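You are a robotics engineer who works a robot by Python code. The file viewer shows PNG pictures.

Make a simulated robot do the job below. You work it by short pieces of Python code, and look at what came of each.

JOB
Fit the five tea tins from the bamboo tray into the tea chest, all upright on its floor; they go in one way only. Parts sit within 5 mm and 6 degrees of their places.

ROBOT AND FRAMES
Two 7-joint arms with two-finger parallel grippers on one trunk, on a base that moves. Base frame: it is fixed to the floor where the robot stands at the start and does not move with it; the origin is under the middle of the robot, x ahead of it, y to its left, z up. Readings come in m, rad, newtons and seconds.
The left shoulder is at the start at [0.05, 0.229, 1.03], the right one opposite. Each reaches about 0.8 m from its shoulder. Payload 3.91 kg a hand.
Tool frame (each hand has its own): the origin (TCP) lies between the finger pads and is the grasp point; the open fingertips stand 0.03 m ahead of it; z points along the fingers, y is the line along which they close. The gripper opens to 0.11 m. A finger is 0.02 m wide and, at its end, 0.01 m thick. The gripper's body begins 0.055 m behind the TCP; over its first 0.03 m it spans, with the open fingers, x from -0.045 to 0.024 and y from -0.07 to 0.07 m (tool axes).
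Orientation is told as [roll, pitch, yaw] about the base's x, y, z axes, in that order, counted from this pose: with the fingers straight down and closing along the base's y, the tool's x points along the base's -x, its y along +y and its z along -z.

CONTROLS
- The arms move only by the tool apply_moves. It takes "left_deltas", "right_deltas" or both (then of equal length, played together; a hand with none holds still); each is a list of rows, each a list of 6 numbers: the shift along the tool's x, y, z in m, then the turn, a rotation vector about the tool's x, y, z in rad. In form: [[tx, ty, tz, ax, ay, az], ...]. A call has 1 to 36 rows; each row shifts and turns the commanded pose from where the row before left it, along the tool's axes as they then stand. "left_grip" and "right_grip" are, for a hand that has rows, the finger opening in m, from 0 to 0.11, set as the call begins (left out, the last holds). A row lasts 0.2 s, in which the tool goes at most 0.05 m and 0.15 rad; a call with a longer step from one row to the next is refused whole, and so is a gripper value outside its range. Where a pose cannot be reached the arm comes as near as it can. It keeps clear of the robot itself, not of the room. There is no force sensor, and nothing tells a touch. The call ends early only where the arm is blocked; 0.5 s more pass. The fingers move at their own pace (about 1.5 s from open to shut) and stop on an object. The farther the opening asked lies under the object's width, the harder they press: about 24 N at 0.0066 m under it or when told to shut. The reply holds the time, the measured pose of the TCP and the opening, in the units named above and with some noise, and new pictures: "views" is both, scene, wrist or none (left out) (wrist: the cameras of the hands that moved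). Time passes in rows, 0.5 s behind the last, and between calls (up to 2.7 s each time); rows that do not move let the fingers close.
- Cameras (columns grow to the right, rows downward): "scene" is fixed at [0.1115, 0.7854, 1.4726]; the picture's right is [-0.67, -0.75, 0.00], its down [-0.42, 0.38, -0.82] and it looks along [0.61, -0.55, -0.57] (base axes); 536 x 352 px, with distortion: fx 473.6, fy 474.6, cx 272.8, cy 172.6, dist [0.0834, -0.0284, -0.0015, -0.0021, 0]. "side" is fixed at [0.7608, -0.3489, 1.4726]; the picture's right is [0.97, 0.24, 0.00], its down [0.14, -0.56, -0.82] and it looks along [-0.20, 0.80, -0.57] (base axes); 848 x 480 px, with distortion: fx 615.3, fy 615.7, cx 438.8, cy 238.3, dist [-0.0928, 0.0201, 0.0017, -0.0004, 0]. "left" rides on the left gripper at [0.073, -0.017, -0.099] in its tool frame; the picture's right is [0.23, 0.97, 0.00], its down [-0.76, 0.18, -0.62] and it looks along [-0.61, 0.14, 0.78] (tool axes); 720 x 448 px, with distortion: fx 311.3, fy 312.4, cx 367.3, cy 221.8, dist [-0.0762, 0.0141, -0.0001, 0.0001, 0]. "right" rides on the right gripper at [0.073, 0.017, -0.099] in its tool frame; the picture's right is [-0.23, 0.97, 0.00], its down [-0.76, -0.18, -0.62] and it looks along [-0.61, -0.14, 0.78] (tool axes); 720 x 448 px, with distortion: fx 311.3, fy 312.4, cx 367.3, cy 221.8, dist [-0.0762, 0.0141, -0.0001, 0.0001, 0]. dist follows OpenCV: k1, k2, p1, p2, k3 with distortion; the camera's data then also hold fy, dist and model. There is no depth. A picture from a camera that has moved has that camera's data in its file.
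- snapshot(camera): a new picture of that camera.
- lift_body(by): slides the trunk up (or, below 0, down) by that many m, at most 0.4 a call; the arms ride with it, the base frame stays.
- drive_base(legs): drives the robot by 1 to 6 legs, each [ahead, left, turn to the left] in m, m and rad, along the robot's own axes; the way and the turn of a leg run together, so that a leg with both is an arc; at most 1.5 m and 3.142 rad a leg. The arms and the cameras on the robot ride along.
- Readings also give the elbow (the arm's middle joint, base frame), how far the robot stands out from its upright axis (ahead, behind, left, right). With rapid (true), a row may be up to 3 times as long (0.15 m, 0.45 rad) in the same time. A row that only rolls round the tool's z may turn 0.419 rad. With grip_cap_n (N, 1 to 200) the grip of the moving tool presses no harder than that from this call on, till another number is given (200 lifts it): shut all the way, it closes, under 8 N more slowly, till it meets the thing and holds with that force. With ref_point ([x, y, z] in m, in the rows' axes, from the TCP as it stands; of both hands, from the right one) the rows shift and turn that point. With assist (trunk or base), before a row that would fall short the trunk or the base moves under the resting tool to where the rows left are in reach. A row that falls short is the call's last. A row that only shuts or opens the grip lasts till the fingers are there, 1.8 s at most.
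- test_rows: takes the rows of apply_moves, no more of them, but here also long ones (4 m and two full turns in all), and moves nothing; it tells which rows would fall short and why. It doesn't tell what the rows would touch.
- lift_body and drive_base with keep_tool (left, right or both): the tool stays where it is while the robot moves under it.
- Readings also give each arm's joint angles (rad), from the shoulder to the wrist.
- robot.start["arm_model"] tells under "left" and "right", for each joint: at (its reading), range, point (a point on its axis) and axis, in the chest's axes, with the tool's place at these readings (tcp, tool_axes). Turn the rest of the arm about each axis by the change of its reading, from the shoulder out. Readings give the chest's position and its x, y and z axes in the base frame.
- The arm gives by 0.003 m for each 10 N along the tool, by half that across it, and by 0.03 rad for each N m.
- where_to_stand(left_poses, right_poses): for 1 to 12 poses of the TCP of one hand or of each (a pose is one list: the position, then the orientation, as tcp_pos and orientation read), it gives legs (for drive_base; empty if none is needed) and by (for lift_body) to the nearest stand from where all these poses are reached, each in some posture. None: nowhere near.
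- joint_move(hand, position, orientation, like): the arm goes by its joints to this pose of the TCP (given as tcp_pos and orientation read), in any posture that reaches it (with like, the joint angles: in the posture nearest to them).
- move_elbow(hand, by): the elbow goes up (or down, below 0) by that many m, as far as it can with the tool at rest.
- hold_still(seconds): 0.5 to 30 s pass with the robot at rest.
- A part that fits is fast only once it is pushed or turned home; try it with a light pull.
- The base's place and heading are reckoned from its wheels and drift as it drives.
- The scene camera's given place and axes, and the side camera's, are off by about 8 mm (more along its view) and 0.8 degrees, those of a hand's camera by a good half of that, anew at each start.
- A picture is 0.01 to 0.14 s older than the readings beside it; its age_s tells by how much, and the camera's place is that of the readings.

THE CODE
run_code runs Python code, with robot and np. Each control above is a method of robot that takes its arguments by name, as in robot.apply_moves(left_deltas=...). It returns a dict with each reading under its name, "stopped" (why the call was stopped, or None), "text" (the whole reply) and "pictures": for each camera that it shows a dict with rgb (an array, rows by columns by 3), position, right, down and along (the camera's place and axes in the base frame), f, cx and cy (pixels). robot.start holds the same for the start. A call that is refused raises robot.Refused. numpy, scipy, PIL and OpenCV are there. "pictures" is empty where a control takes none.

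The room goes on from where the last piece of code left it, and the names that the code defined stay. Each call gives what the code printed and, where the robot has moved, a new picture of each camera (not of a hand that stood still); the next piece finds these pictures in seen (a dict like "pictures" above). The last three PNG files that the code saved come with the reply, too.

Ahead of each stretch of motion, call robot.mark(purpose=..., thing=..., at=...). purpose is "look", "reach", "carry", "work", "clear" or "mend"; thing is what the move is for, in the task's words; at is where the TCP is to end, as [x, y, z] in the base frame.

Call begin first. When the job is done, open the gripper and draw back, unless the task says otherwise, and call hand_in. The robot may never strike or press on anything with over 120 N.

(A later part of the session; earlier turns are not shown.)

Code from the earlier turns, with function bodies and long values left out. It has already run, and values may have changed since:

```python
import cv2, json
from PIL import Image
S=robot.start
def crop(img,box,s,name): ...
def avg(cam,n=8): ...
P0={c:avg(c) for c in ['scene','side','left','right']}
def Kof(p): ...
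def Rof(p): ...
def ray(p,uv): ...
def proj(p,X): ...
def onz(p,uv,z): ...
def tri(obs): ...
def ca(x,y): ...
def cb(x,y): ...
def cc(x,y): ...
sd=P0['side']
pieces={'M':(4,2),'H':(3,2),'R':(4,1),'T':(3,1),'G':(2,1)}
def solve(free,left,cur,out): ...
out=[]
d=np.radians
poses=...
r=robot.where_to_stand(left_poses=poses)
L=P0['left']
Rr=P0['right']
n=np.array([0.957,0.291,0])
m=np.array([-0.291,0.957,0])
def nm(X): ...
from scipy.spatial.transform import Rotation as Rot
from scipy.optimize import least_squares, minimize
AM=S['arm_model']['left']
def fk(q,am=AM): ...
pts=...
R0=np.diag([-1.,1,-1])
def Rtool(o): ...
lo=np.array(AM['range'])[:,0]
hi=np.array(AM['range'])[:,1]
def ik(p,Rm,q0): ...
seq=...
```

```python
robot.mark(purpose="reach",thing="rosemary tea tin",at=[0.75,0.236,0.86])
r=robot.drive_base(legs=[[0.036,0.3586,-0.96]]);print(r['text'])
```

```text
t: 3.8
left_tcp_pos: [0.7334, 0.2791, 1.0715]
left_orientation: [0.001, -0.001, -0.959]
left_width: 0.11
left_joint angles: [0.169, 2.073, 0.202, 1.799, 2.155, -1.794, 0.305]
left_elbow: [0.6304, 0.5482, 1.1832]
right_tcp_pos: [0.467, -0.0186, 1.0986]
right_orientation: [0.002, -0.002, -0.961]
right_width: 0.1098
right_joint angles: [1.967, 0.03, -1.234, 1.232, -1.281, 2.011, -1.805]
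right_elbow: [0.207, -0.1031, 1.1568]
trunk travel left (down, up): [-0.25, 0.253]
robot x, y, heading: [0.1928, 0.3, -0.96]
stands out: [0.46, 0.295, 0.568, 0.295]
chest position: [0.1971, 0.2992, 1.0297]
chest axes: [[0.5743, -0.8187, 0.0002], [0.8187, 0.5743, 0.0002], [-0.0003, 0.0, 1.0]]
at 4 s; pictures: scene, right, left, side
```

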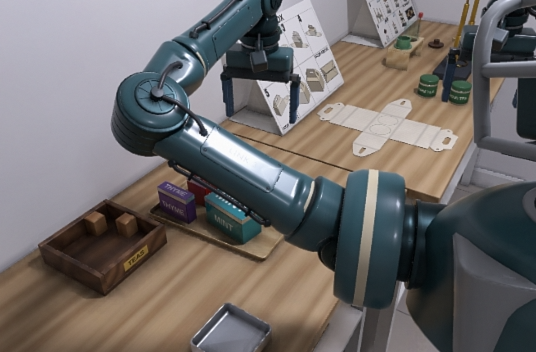

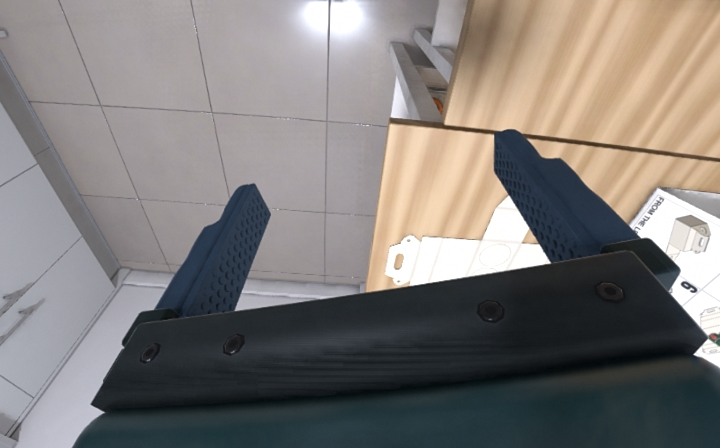

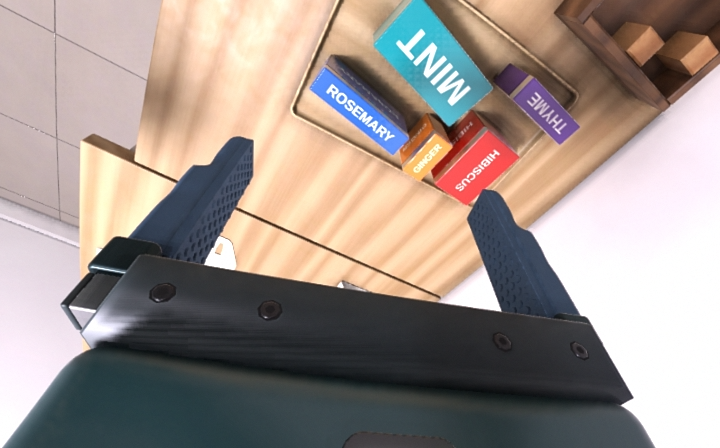

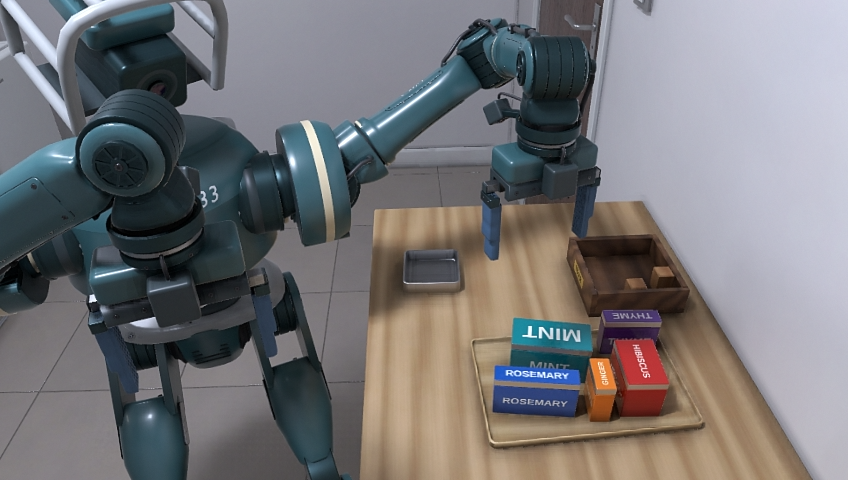

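```python
def avg(cam,n=6):
    rs=[robot.snapshot(camera=cam) for _ in range(n)]
    ps=[r['pictures'][cam] for r in rs]
    p=dict(ps[-1]); p['rgb']=np.clip(np.round(np.mean([q['rgb'].astype(float) for q in ps],0)),0,255).astype(np.uint8)
    for k in ('position','right','down','along'): p[k]=np.mean([q[k] for q in ps],0)
    p['spread']=np.std([q['position'] for q in ps],0)
    p['cam']=cam
    return p
rr=robot.snapshot(camera='left');print(rr['text'],rr.keys())
V={}
V['L0']=avg('left');V['side0']=P0['side'];V['side0']['cam']='side';V['scene0']=P0['scene'];V['scene0']['cam']='scene'
V['side1']=avg('side');V['scene1']=avg('scene')
print(V['L0']['position'],V['L0']['spread'])
last=r
def pose(r): return np.array(r['left_tcp_pos'],float),Rtool(r['left_orientation'])
V['L0']['tcp']=pose(last)
def rows_for(wps,vmax=0.035,wmax=0.13,start=None,blend=0.0,minrows=2):
    # wps: list of (pos, orientation rpy); a smooth path through them, eased at both ends
    p0,Rs=start if start is not None else pose(last)
    P=[p0]+[np.array(w[0],float) for w in wps];Rs=[Rs]+[Rtool(w[1]) for w in wps]
    DP=[];DR=[]
    rv0=Rs[0]
    for i in range(len(P)-1):
        rv=Rot.from_matrix(Rs[i+1]@Rs[i].T).as_rotvec()
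        c=max(np.linalg.norm(P[i+1]-P[i])/vmax,np.linalg.norm(rv)/wmax,1e-3);k=max(int(c*50),2)
        for t in np.arange(k)/k:
            DP.append(P[i]+t*(P[i+1]-P[i]));DR.append(Rot.from_matrix(Rot.from_rotvec(rv*t).as_matrix()@Rs[i]@rv0.T).as_rotvec())
    DP.append(P[-1]);DR.append(Rot.from_matrix(Rs[-1]@rv0.T).as_rotvec())
    A=np.c_[np.array(DP),np.array(DR)]
    w=int(60+blend*50)
    A=np.r_[np.repeat(A[:1],w,0),A,np.repeat(A[-1:],w,0)]
    A=np.array([np.convolve(A[:,j],np.ones(w)/w,'valid') for j in range(6)]).T
    N=max(int(np.ceil(len(A)/50)),minrows)
    idx=np.round(np.linspace(0,len(A)-1,N+1)).astype(int)
    rows=[];pp=p0;RR=rv0
    for i in idx[1:]:
        p=A[i,:3];Rn=Rot.from_rotvec(A[i,3:]).as_matrix()@rv0
        rows.append(list(RR.T@(p-pp))+list(Rot.from_matrix(RR.T@Rn).as_rotvec()));pp=p;RR=Rn
    return [[float(x) for x in q] for q in rows]
def show(r): print('t',r['t'],'stopped',r['stopped'],'pos',r['left_tcp_pos'],'ori deg',np.round(np.degrees(r['left_orientation']),2),'w',r['left_width'],'\n q',r['left_joint angles'],'elbow',r['left_elbow'],'chest',r['chest position'],'base',r['robot x, y, heading'])
def go(wps,grip=None,cap=None,pad=0,**k):
    global last
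    rows=rows_for(wps,**k)+[[0.]*6]*pad
    kw={}
    if grip is not None: kw['left_grip']=grip
    if cap is not None: kw['grip_cap_n']=cap
    last=robot.apply_moves(left_deltas=rows,**kw);print(len(rows),'rows');show(last)
    if last['stopped']: print(last['text'])
    return last
def Y(a): return [0,0,float(np.radians(a))]
rows=rows_for([([0.75,0.236,0.95],Y(8.3))]);print(len(rows));print(robot.test_rows(left_deltas=rows)['text'])
go([([0.75,0.236,0.95],Y(8.3))],grip=0.06)
V['L1']=avg('left');V['L1']['tcp']=pose(last);V['side2']=avg('side')
```

```text
taken dict_keys(['stopped', 'text', 'taken', 'pictures'])
[0.6761 0.329  1.1701] [0. 0. 0.]
10
every row is in reach
10 rows
t 6.2 stopped None pos [0.752, 0.234, 0.9491] ori deg [ 0.11 -0.23  8.59] w 0.06 
 q [-0.087, 2.154, 0.037, 1.899, 2.11, -1.339, 1.41] elbow [0.6443, 0.5092, 1.1975] chest [0.1974, 0.2993, 1.0297] base [0.193, 0.3001, -0.96]
at 6 s; pictures: scene, left, side
```

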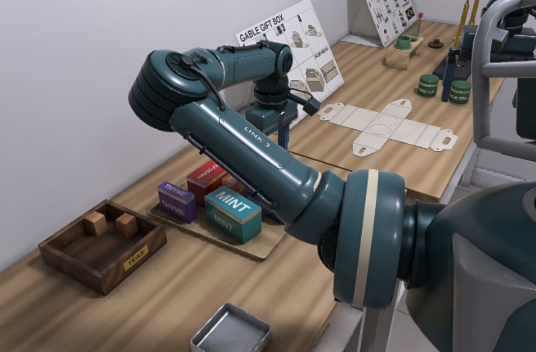

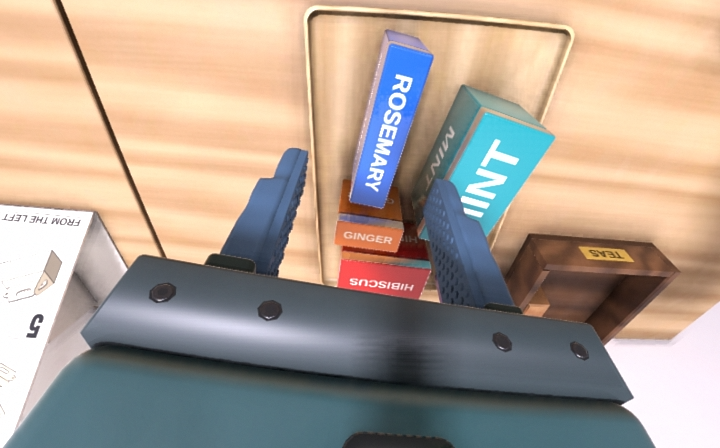

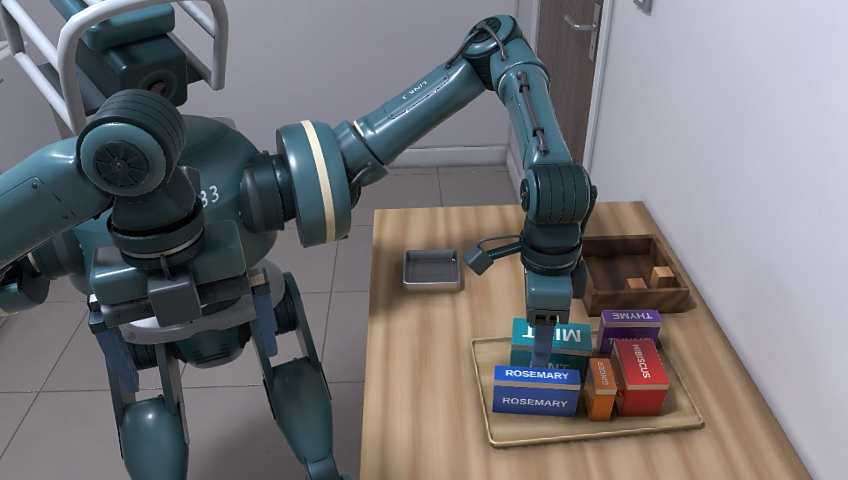

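```python
print(V['L1']['position'],V['L1']['tcp'][0])
for k in ('L0','L1'):
    p,Rm=V[k]['tcp'];print(Rm.T@(V[k]['position']-p), Rof(V[k])@Rm)
crop(V['L0']['rgb'],(280,0,720,220),4,'a.png')
crop(V['L1']['rgb'],(270,0,700,350),3.5,'b.png')
crop(V['side1']['rgb'],(460,170,640,290),8,'c.png')
```

```text
[0.6805 0.2071 1.0467] [0.752  0.234  0.9491]
[ 0.07366    -0.0181486  -0.09869191] [[ 2.29906232e-01  9.73212764e-01 -2.03314282e-04]
 [-7.61168893e-01  1.79684011e-01 -6.23165767e-01]
 [-6.06436346e-01  1.43424450e-01  7.82089756e-01]]
[ 0.07432602 -0.01571729 -0.09792972] [[ 2.26435203e-01  9.74025776e-01 -9.41951519e-04]
 [-7.63575397e-01  1.76910500e-01 -6.21011503e-01]
 [-6.04714570e-01  1.41338117e-01  7.83800884e-01]]
at 6 s; pictures: a.png, b.png, c.png
```

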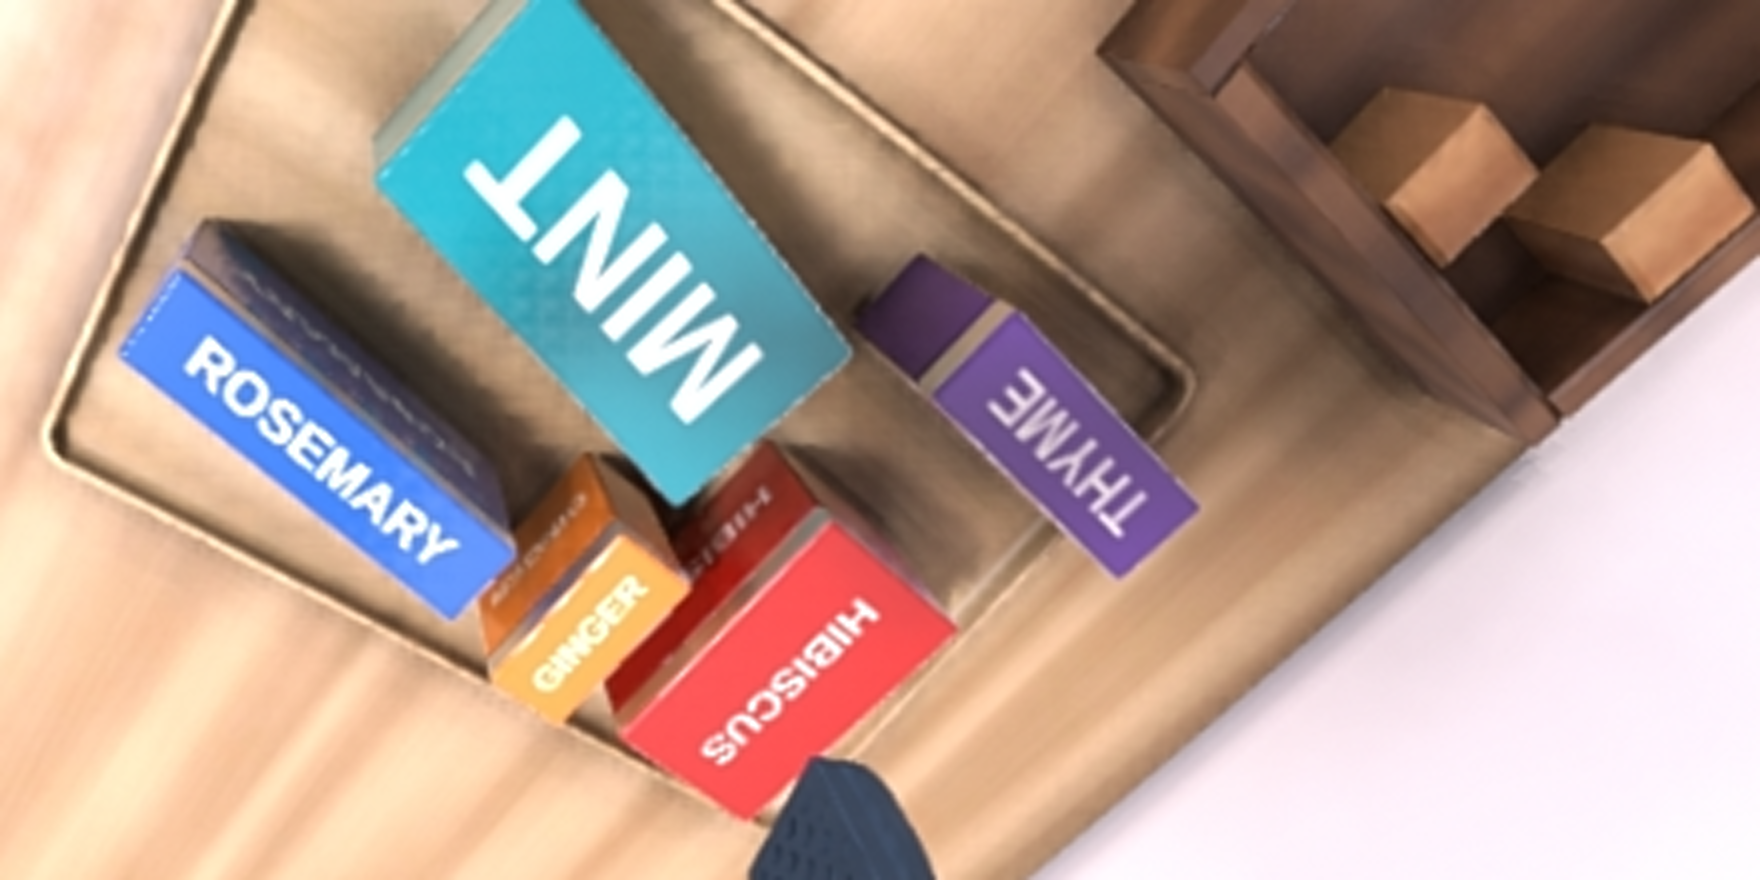

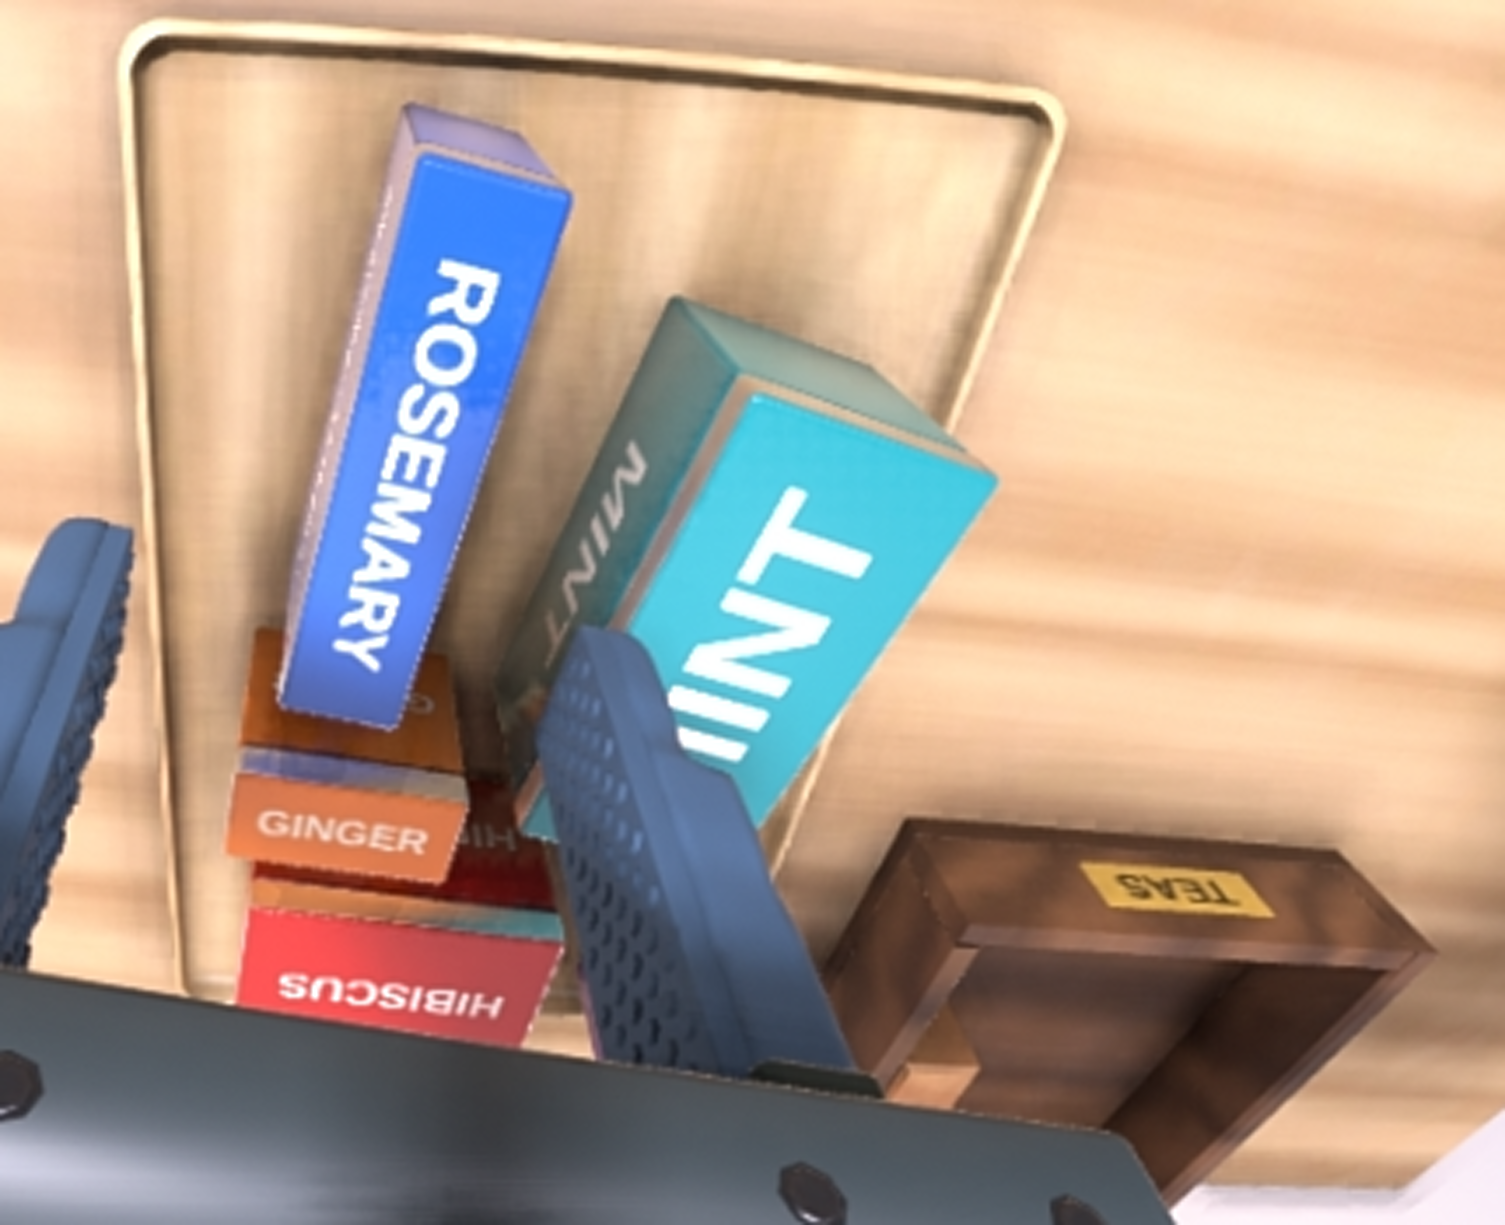

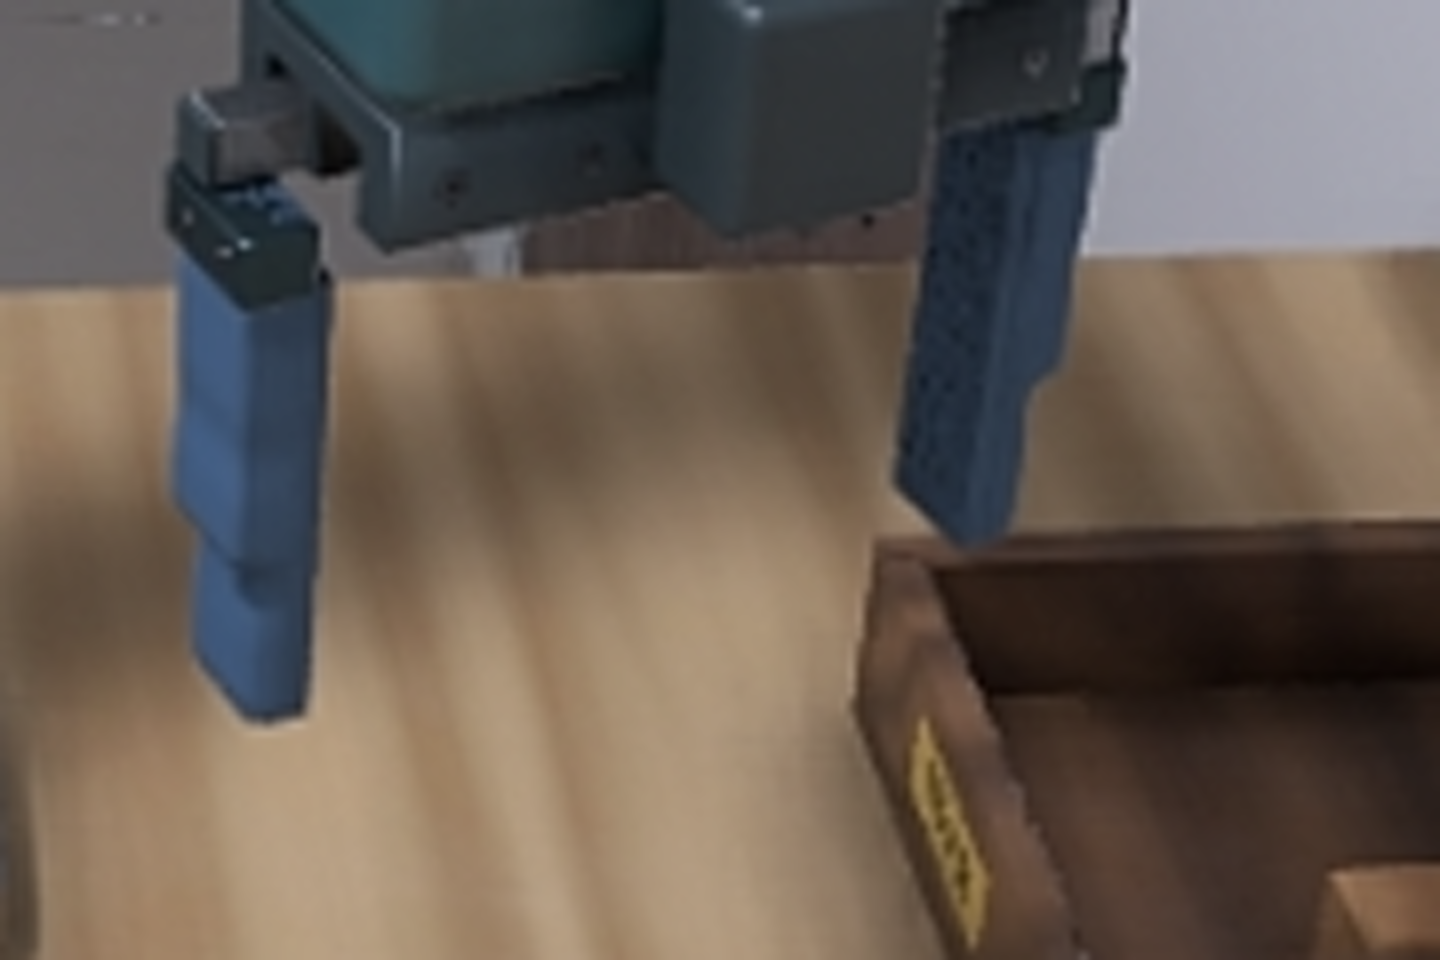

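```python
def cr(x0,y0,s): return lambda x,y:((x+.5)/s+x0-.5,(y+.5)/s+y0-.5)
cL0=cr(280,0,4);cL1=cr(270,0,3.5);c2=cr(0,0,2)
# nominal camera in tool
tC=np.array([0.0731,-0.0170,-0.0987]);RC=Rof({'right':[0.2268,0.9739,0],'down':[-0.7607,0.1772,-0.6245],'along':[-0.6082,0.1416,0.7810]})
def tool_of(p):
    Rt=Rof(p).T@RC; return p['position']-Rt@tC,Rt
print([ (np.round(tool_of(V[k])[0],4),np.round(np.degrees(Rot.from_matrix(tool_of(V[k])[1]@R0.T).as_euler('xyz')),2)) for k in ('L0','L1')])
# parameters
par={}
for c in ('left','side','scene'):
    for i in range(6): par[f'{c}{i}']=0.
par.update(c=0.0293,g=0.0025,zt=0.850,h=0.066,zr=0.8265,ztab=0.7775,zf=0.786,zblk=0.8255,inn=0.149,out=0.167,blk=0.027,bc=0.0293)
NC={'M':(4,2),'H':(3,2),'R':(4,1),'T':(3,1),'G':(2,1)}
def setobj(k,x,y,a): par.update({k+'x':x,k+'y':y,k+'a':np.radians(a)})
setobj('M',0.763,0.321,5.3);setobj('R',0.7506,0.2359,8.3);setobj('T',0.878,0.388,13.5);setobj('H',0.8897,0.2939,102.5);setobj('G',0.8378,0.258,101.5);setobj('C',0.875,0.5575,17.3)
def Rz(a): return np.array([[np.cos(a),-np.sin(a),0],[np.sin(a),np.cos(a),0],[0,0,1]])
def dims(P,k): return np.array([NC[k[0]][0]*P['c']-P['g'],NC[k[0]][1]*P['c']-P['g'],P['h']])
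def W(P,k,loc): return np.array([P[k+'x'],P[k+'y'],0])+Rz(P[k+'a'])@np.array(loc)
def point(P,s):
    k,sx,sy,lev=s
    if k[0] in NC:
        D=dims(P,k);return W(P,k,[sx*D[0]/2,sy*D[1]/2,P['zt']-(P['h'] if lev=='b' else 0)])
    if k=='Co': return W(P,'C',[sx*P['out']/2,sy*P['out']/2,P['zr'] if lev=='t' else P['ztab']])
    if k=='Ci': return W(P,'C',[sx*P['inn']/2,sy*P['inn']/2,P['zr'] if lev=='t' else P['zf']])
    if k in('b1','b2'):
        cu,cv={'b1':(0,-2),'b2':(2,-1)}[k]
        return W(P,'C',[cu*P['bc']+sx*P['blk']/2,cv*P['bc']+sy*P['blk']/2,P['zblk'] if lev=='t' else P['zf']])
def cam(P,vk):
    v=V[vk];c=v['cam'];Rn=Rof(v)
    dv=np.array([P[f'{c}{i}'] for i in range(6)])
    Rm=Rot.from_rotvec(dv[3:]).as_matrix()@Rn
    o=dict(v);o['position']=v['position']+Rn.T@dv[:3];o['right'],o['down'],o['along']=Rm
    return o
OBS=[]
nmap={'mint':'M','thy':'T','hib':'H','gin':'G','ros':'R','rosb':'R','chest':'Co','chestb':'Co','b1':'b1','b2':'b2'}
for k,(a,b) in pts.items():
    o,s=k.split();sx=1 if s[1]=='+' else -1;sy=1 if s[3]=='+' else -1
    if o in('hib','gin'): sx,sy=sy,-sx
    sp=(nmap[o],sx,sy,'b' if o in('rosb','chestb') else 't')
    OBS+= [('side0',sp,a),('scene0',sp,b)]
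OBS+=[('side0',('Ci',1,1,'t'),ca(820,150)),('side0',('Ci',1,1,'b'),ca(797,272)),('side0',('Ci',-1,1,'t'),ca(213,168)),('side0',('Ci',1,-1,'t'),ca(1050,537)),('side0',('Ci',-1,-1,'t'),ca(372,568)),
('scene0',('Ci',1,1,'t'),cc(134,497)),('scene0',('Ci',1,-1,'t'),cc(427,289)),('scene0',('b1',-1,1,'b'),cc(541,464)),('scene0',('b2',-1,1,'b'),cc(388,457)),('scene0',('M',-1,1,'b'),cc(1117,496)),('scene0',('T',-1,1,'b'),cc(844,394)),('side0',('R',1,-1,'b'),cb(575,609)),('side0',('H',-1,1,'b'),cb(803,607)),('side0',('H',-1,-1,'b'),cb(998,604))]
for sp,uv in [(('R',-1,-1,'t'),(118,355)),(('R',-1,1,'t'),(178,267)),(('R',1,1,'t'),(517,552)),(('R',1,-1,'t'),(453,621)),(('M',-1,-1,'t'),(375,183)),(('M',1,-1,'t'),(678,507)),(('M',1,1,'t'),(854,355)),
 (('T',-1,-1,'t'),(931,397)),(('T',-1,1,'t'),(1020,311)),(('T',1,1,'t'),(1201,509)),(('T',1,-1,'t'),(1121,579)),(('T',-1,1,'b'),(921,253)),
 (('H',1,1,'t'),(833,519)),(('H',1,-1,'t'),(959,631)),(('H',-1,-1,'t'),(747,822)),(('H',-1,1,'t'),(620,736)),(('H',1,1,'b'),(769,439)),
 (('G',1,1,'t'),(627,532)),(('G',1,-1,'t'),(689,581)),(('G',-1,-1,'t'),(556,727)),(('G',-1,1,'t'),(491,675)),(('G',1,1,'b'),(588,452)),
 (('b1',-1,1,'t'),(1481,102)),(('b1',1,1,'t'),(1538,174)),(('b1',1,-1,'t'),(1445,266)),(('b1',-1,-1,'t'),(1385,205)),(('b1',-1,1,'b'),(1387,88)),
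 (('b2',-1,1,'t'),(1708,141)),(('b2',1,1,'t'),(1755,211)),(('b2',1,-1,'t'),(1650,303)),(('b2',-1,-1,'t'),(1601,241)),(('b2',-1,1,'b'),(1603,124)),
 (('Co',-1,-1,'b'),(1097,51)),(('Co',-1,-1,'t'),(1188,73)),(('Co',1,-1,'t'),(1536,445))]: OBS.append(('L0',sp,cL0(*uv)))
for sp,uv in [(('R',-1,-1,'t'),(421,152)),(('R',-1,1,'t'),(574,194)),(('R',1,1,'t'),(398,730)),(('R',1,-1,'t'),(279,708)),(('R',-1,-1,'b'),(405,102)),(('R',-1,1,'b'),(519,134)),
 (('M',-1,-1,'t'),(752,391)),(('M',-1,1,'t'),(999,480)),(('M',1,-1,'t'),(521,836)),(('M',-1,-1,'b'),(674,295)),(('M',-1,1,'b'),(868,366)),
 (('G',-1,1,'t'),(235,772)),(('G',1,1,'t'),(468,802)),(('G',1,-1,'t'),(443,884)),(('G',-1,-1,'t'),(226,856)),(('G',-1,1,'b'),(256,629)),(('G',1,1,'b'),(447,657)),
 (('H',-1,1,'t'),(248,907)),(('H',1,1,'t'),(565,941)),(('Co',-1,-1,'b'),(908,818)),(('Co',-1,1,'b'),(1338,850)),(('Co',-1,1,'t'),(1438,951)),(('Co',-1,-1,'t'),(968,924))]: OBS.append(('L1',sp,cL1(*uv)))
FOBS=[('L1',(0.01,-0.03,0.03),cL1(133,530)),('L1',(0.01,0.03,0.03),cL1(580,627)),('L1',(-0.01,0.03,0.03),cL1(537,735)),
('L0',(0.01,-0.055,0.03),c2(508,282)),('L0',(-0.01,-0.055,0.03),c2(506,350)),('L0',(0.01,0.055,0.03),c2(966,380)),('L0',(-0.01,0.055,0.03),c2(934,437))]
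def resid(P,det=False):
    C={k:cam(P,k) for k in {o[0] for o in OBS+FOBS}}
    r=[proj(C[v],point(P,s))[0]-uv for v,s,uv in OBS]
    f=[]
    for v,x,uv in FOBS:
        p,Rt=tool_of(V[v]);f.append(proj(C[v],p+Rt@np.array(x))[0]-uv)
    pr=[P[f'left{i}']/(0.003 if i<3 else 0.006) for i in range(6)]+[P[f'{c}{i}']/(0.015 if i<3 else 0.02) for c in('side','scene') for i in range(6)]
    if det: return r,f
    return np.r_[np.ravel(r)/0.4,np.ravel(f)/1.0,pr]
def fit(fun,P,keys,loss='soft_l1'):
    x0=np.array([P[k] for k in keys])
    r=least_squares(lambda x:fun({**P,**dict(zip(keys,x))}),x0,loss=loss,x_scale=0.001)
    try: sdv=np.sqrt(np.diag(np.linalg.inv(r.jac.T@r.jac)))
    except Exception: sdv=np.zeros(len(keys))
    return {**P,**dict(zip(keys,r.x))},dict(zip(keys,sdv)),r
par,sdv,rs=fit(resid,par,list(par))
def pp(P,sdv):
    print('; '.join((f'{k} {np.degrees(P[k]):.2f}°±{np.degrees(sdv[k]):.2f}' if (k[-1]=='a' or (k[-1] in '345' and len(k)>4)) else f'{k} {P[k]*1000:.1f}±{sdv[k]*1000:.1f}') for k in sdv))
pp(par,sdv)
r_,f_=resid(par,True);print(np.round(f_,1),np.std(r_))
for o,e in zip(OBS,r_):
    if np.linalg.norm(e)>0.9: print(o[:2],np.round(e,1))
```

```text
[(array([0.7322, 0.2792, 1.0714]), array([ 5.000e-02,  4.000e-02, -5.476e+01])), (array([0.7502, 0.235 , 0.948 ]), array([0.11, 0.03, 8.57]))]
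Traceback (most recent call last):
  File "code9", line 37, in <module>
    for k,(a,b) in pts.items():
                   ^^^^^^^^^
AttributeError: 'numpy.ndarray' object has no attribute 'items'. Did you mean: 'item'?
at 6 s; pictures: none, as the robot has not moved
```

```python
PTS={'chest x-y+':(ca(157,140),cc(412,652)),'chest x+y+':(ca(840,113),cc(90,500)),'chest x+y-':(ca(1116,558),cc(430,268)),'chest x-y-':(ca(337,602),cc(725,400)),
'chestb x-y+':(ca(133,305),cc(425,752)),'chestb x-y-':(ca(308,773),cc(736,487)),
'mint x-y+':(cb(268,113),cc(1110,378)),'mint x+y+':(cb(655,147),cc(922,256)),'mint x+y-':(cb(663,282),cc(1020,202)),'mint x-y-':(cb(257,243),cc(1207,313)),
'thy x-y+':(cb(712,75),cc(831,278)),'thy x+y+':(cb(988,75),cc(686,207)),'thy x+y-':(cb(1009,135),cc(728,180)),'thy x-y-':(cb(726,137),cc(873,247)),
'hib x-y+':(cb(773,226),cc(922,200)),'hib x+y+':(cb(966,223),cc(832,160)),'hib x+y-':(cb(1047,443),cc(957,72)),'hib x-y-':(cb(840,449),cc(1047,108)),
'gin x-y+':(cb(648,317),cc(1056,194)),'gin x+y+':(cb(747,319),cc(1009,172)),'gin x+y-':(cb(783,470),cc(1088,113)),'gin x-y-':(cb(682,470),cc(1132,130)),
'ros x-y+':(cb(175,351),cc(1316,285)),'ros x+y+':(cb(596,375),cc(1118,183)),'ros x+y-':(cb(603,449),cc(1157,156)),'ros x-y-':(cb(172,423),cc(1356,255)),
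'rosb x-y-':(cb(164,584),cc(1355,370)),
'b1 x-y+':(ca(610,468),cc(524,397)),'b1 x+y+':(ca(735,463),cc(478,372)),
'b2 x-y+':(ca(832,376),cc(368,389)),'b2 x+y+':(ca(948,372),cc(325,365)),'b2 x+y-':(ca(995,452),cc(380,330)),'b2 x-y-':(ca(872,457),cc(424,352))}
OBS=[]
for k,(a,b) in PTS.items():
    o,s=k.split();sx=1 if s[1]=='+' else -1;sy=1 if s[3]=='+' else -1
    if o in('hib','gin'): sx,sy=sy,-sx
    sp=(nmap[o],sx,sy,'b' if o in('rosb','chestb') else 't')
    OBS+= [('side0',sp,a),('scene0',sp,b)]
OBS+=[('side0',('Ci',1,1,'t'),ca(820,150)),('side0',('Ci',1,1,'b'),ca(797,272)),('side0',('Ci',-1,1,'t'),ca(213,168)),('side0',('Ci',1,-1,'t'),ca(1050,537)),('side0',('Ci',-1,-1,'t'),ca(372,568)),
('scene0',('Ci',1,1,'t'),cc(134,497)),('scene0',('Ci',1,-1,'t'),cc(427,289)),('scene0',('b1',-1,1,'b'),cc(541,464)),('scene0',('b2',-1,1,'b'),cc(388,457)),('scene0',('M',-1,1,'b'),cc(1117,496)),('scene0',('T',-1,1,'b'),cc(844,394)),('side0',('R',1,-1,'b'),cb(575,609)),('side0',('H',-1,1,'b'),cb(803,607)),('side0',('H',-1,-1,'b'),cb(998,604))]
for sp,uv in [(('R',-1,-1,'t'),(118,355)),(('R',-1,1,'t'),(178,267)),(('R',1,1,'t'),(517,552)),(('R',1,-1,'t'),(453,621)),(('M',-1,-1,'t'),(375,183)),(('M',1,-1,'t'),(678,507)),(('M',1,1,'t'),(854,355)),
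 (('T',-1,-1,'t'),(931,397)),(('T',-1,1,'t'),(1020,311)),(('T',1,1,'t'),(1201,509)),(('T',1,-1,'t'),(1121,579)),(('T',-1,1,'b'),(921,253)),
 (('H',1,1,'t'),(833,519)),(('H',1,-1,'t'),(959,631)),(('H',-1,-1,'t'),(747,822)),(('H',-1,1,'t'),(620,736)),(('H',1,1,'b'),(769,439)),
 (('G',1,1,'t'),(627,532)),(('G',1,-1,'t'),(689,581)),(('G',-1,-1,'t'),(556,727)),(('G',-1,1,'t'),(491,675)),(('G',1,1,'b'),(588,452)),
 (('b1',-1,1,'t'),(1481,102)),(('b1',1,1,'t'),(1538,174)),(('b1',1,-1,'t'),(1445,266)),(('b1',-1,-1,'t'),(1385,205)),(('b1',-1,1,'b'),(1387,88)),
 (('b2',-1,1,'t'),(1708,141)),(('b2',1,1,'t'),(1755,211)),(('b2',1,-1,'t'),(1650,303)),(('b2',-1,-1,'t'),(1601,241)),(('b2',-1,1,'b'),(1603,124)),
 (('Co',-1,-1,'b'),(1097,51)),(('Co',-1,-1,'t'),(1188,73)),(('Co',1,-1,'t'),(1536,445))]: OBS.append(('L0',sp,cL0(*uv)))
for sp,uv in [(('R',-1,-1,'t'),(421,152)),(('R',-1,1,'t'),(574,194)),(('R',1,1,'t'),(398,730)),(('R',1,-1,'t'),(279,708)),(('R',-1,-1,'b'),(405,102)),(('R',-1,1,'b'),(519,134)),
 (('M',-1,-1,'t'),(752,391)),(('M',-1,1,'t'),(999,480)),(('M',1,-1,'t'),(521,836)),(('M',-1,-1,'b'),(674,295)),(('M',-1,1,'b'),(868,366)),
 (('G',-1,1,'t'),(235,772)),(('G',1,1,'t'),(468,802)),(('G',1,-1,'t'),(443,884)),(('G',-1,-1,'t'),(226,856)),(('G',-1,1,'b'),(256,629)),(('G',1,1,'b'),(447,657)),
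 (('H',-1,1,'t'),(248,907)),(('H',1,1,'t'),(565,941)),(('Co',-1,-1,'b'),(908,818)),(('Co',-1,1,'b'),(1338,850)),(('Co',-1,1,'t'),(1438,951)),(('Co',-1,-1,'t'),(968,924))]: OBS.append(('L1',sp,cL1(*uv)))
FOBS=[('L1',(0.01,-0.03,0.03),cL1(133,530)),('L1',(0.01,0.03,0.03),cL1(580,627)),('L1',(-0.01,0.03,0.03),cL1(537,735)),
('L0',(0.01,-0.055,0.03),c2(508,282)),('L0',(-0.01,-0.055,0.03),c2(506,350)),('L0',(0.01,0.055,0.03),c2(966,380)),('L0',(-0.01,0.055,0.03),c2(934,437))]
def resid(P,det=False):
    C={k:cam(P,k) for k in {o[0] for o in OBS+FOBS}}
    r=[proj(C[v],point(P,s))[0]-uv for v,s,uv in OBS]
    f=[]
    for v,x,uv in FOBS:
        p,Rt=tool_of(V[v]);f.append(proj(C[v],p+Rt@np.array(x))[0]-uv)
    pr=[P[f'left{i}']/(0.003 if i<3 else 0.006) for i in range(6)]+[P[f'{c}{i}']/(0.015 if i<3 else 0.02) for c in('side','scene') for i in range(6)]
    if det: return r,f
    return np.r_[np.ravel(r)/0.4,np.ravel(f)/1.0,pr]
def fit(fun,P,keys,loss='soft_l1'):
    x0=np.array([P[k] for k in keys])
    r=least_squares(lambda x:fun({**P,**dict(zip(keys,x))}),x0,loss=loss,x_scale=0.001,max_nfev=40)
    try: sdv=np.sqrt(np.diag(np.linalg.inv(r.jac.T@r.jac)))
    except Exception: sdv=np.zeros(len(keys))
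    return {**P,**dict(zip(keys,r.x))},dict(zip(keys,sdv)),r
def pp(P,sdv):
    print('; '.join((f'{k} {np.degrees(P[k]):.2f}°±{np.degrees(sdv[k]):.2f}' if (k[-1]=='a' or (k[-1] in '345' and len(k)>4)) else f'{k} {P[k]*1000:.1f}±{sdv[k]*1000:.1f}') for k in sdv))
par,sdv,rs=fit(resid,par,list(par))
pp(par,sdv)
r_,f_=resid(par,True);print(np.round(f_,1),np.std(r_))
for o,e in zip(OBS,r_):
    if np.linalg.norm(e)>0.9: print(o[:2],np.round(e,1))
```

```text
left0 -0.3±0.5; left1 -3.7±0.4; left2 -1.9±0.6; left3 0.24°±0.10; left4 0.12°±0.17; left5 0.44°±0.25; side0 6.1±3.4; side1 4.4±2.1; side2 6.4±3.1; side3 -0.57°±0.13; side4 0.07°±0.26; side5 -0.39°±0.19; scene0 -15.6±6.0; scene1 3.8±4.2; scene2 8.0±3.8; scene3 0.11°±0.23; scene4 -0.01°±0.33; scene5 -0.13°±0.20; c 29.3±0.1; g 2.7±0.2; zt 846.0±0.9; h 65.0±0.4; zr 824.5±1.0; ztab 777.0±1.1; zf 787.5±1.3; zblk 823.5±1.1; inn 145.4±0.9; out 166.1±0.7; blk 27.7±0.2; bc 29.1±0.2; Mx 767.1±0.5; My 334.3±0.5; Ma 5.35°±0.33; Rx 754.6±0.2; Ry 249.2±0.3; Ra 8.48°±0.33; Tx 882.3±0.9; Ty 400.7±0.9; Ta 13.01°±0.38; Hx 893.7±0.6; Hy 306.6±0.8; Ha 103.12°±0.38; Gx 841.7±0.4; Gy 271.4±0.5; Ga 102.19°±0.45; Cx 879.0±1.6; Cy 570.0±1.4; Ca 16.86°±0.31
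[[ 1.4 -0.3]
 [-0.3 -0.8]
 [-2.   1.2]
 [-0.7 -1.7]
 [-0.3  2.6]
 [ 0.  -1.1]
 [-1.   1.6]] 0.45032230273155405
('scene0', ('Co', -1, 1, 't')) [-2.2  2.4]
('side0', ('G', 1, -1, 't')) [-0.9 -0.1]
('side0', ('Ci', 1, 1, 't')) [-0.3 -0.9]
('side0', ('Ci', 1, 1, 'b')) [-1.  -0.1]
('scene0', ('Ci', 1, 1, 't')) [-0.2 -1. ]
('L0', ('T', -1, 1, 't')) [-1.3 -0. ]
('L0', ('G', 1, 1, 't')) [-1.1  0.3]
('L0', ('G', 1, -1, 't')) [0.5 1.7]
('L0', ('b1', 1, -1, 't')) [-0.9  0.5]
('L0', ('b2', -1, 1, 'b')) [-1.6 -0.2]
('L1', ('R', -1, 1, 'b')) [1.2 0.2]
('L1', ('M', -1, -1, 'b')) [-1.2  0.1]
('L1', ('M', -1, 1, 'b')) [1.8 0.7]
at 6 s; pictures: none, as the robot has not moved
```

```python
a=avg('left');print(a['position'],V['L1']['position'],a['along'],V['L1']['along'],a['age_s'],V['L1']['age_s'])
def shift(a,b,box):
    x0,y0,x1,y1=box
    g=lambda p:cv2.cvtColor(p['rgb'],cv2.COLOR_RGB2GRAY)[y0:y1,x0:x1].astype(np.float32)
    return cv2.phaseCorrelate(g(a),g(b))
print(shift(a,V['L1'],(310,10,560,150)))
print(seen['left']['position'],shift(a,seen['left'],(310,10,560,150)))
```

```text
[0.6805 0.2071 1.0467] [0.6805 0.2071 1.0467] [ 0.5797  0.2321 -0.7811] [ 0.5797  0.2321 -0.7811] 0.045 0.045
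((0.012690660764533845, 0.01642940061900333), 1.0018074638578627)
[0.6805 0.2071 1.0467] ((-0.0005476592748010489, 0.0018538092813713547), 0.9927649513880412)
at 6 s; pictures: none, as the robot has not moved
```

```python
def now():
    return tool_of(robot.snapshot(camera='left')['pictures']['left'])
def rpy(Rt): return np.degrees(Rot.from_matrix(Rt@R0.T).as_euler('xyz'))
LOG=[]
def go(wps,grip=None,cap=None,pad=0,**k):
    global last
    rows=rows_for(wps,start=now(),**k)+[[0.]*6]*pad
    kw={}
    if grip is not None: kw['left_grip']=grip
    if cap is not None: kw['grip_cap_n']=cap
    last=robot.apply_moves(left_deltas=rows,**kw);print(len(rows),'rows');show(last)
    p,Rt=now();LOG.append((pose(last),(p,Rt)))
    print(' cam-tool',np.round(p,4),np.round(rpy(Rt),2),'err mm',np.round((p-wps[-1][0])*1000,1))
    if last['stopped']: print(last['text'])
    return last
def grip(w,cap=None):
    global last
    kw={} if cap is None else {'grip_cap_n':cap}
    last=robot.apply_moves(left_deltas=[[0.]*6],left_grip=w,**kw);show(last)
    p,Rt=now();LOG.append((pose(last),(p,Rt)));print(' cam-tool',np.round(p,4),np.round(rpy(Rt),2))
robot.mark(purpose="reach",thing="rosemary tea tin",at=[0.7546,0.2492,0.854])
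go([([0.7546,0.2492,0.905],Y(8.5)),([0.7546,0.2492,0.854],Y(8.5))],grip=0.045,vmax=0.025)
V['L2']=avg('left');V['side3']=avg('side')
crop(V['L2']['rgb'],(200,0,600,320),4,'a.png');crop(V['side3']['rgb'],(470,330,630,440),8,'b.png')
```

```text
6 rows
t 7.8 stopped None pos [0.7556, 0.249, 0.8558] ori deg [ 0.11 -0.17  8.59] w 0.0448 
 q [-0.195, 2.053, -0.082, 1.969, 1.927, -1.138, 1.456] elbow [0.6646, 0.5092, 1.167] chest [0.1975, 0.2993, 1.0293] base [0.193, 0.3001, -0.96]
 cam-tool [0.7556 0.2491 0.8549] [0.15 0.02 8.63] err mm [ 1.  -0.1  0.9]
at 8 s; pictures: scene, left, side, a.png, b.png
```

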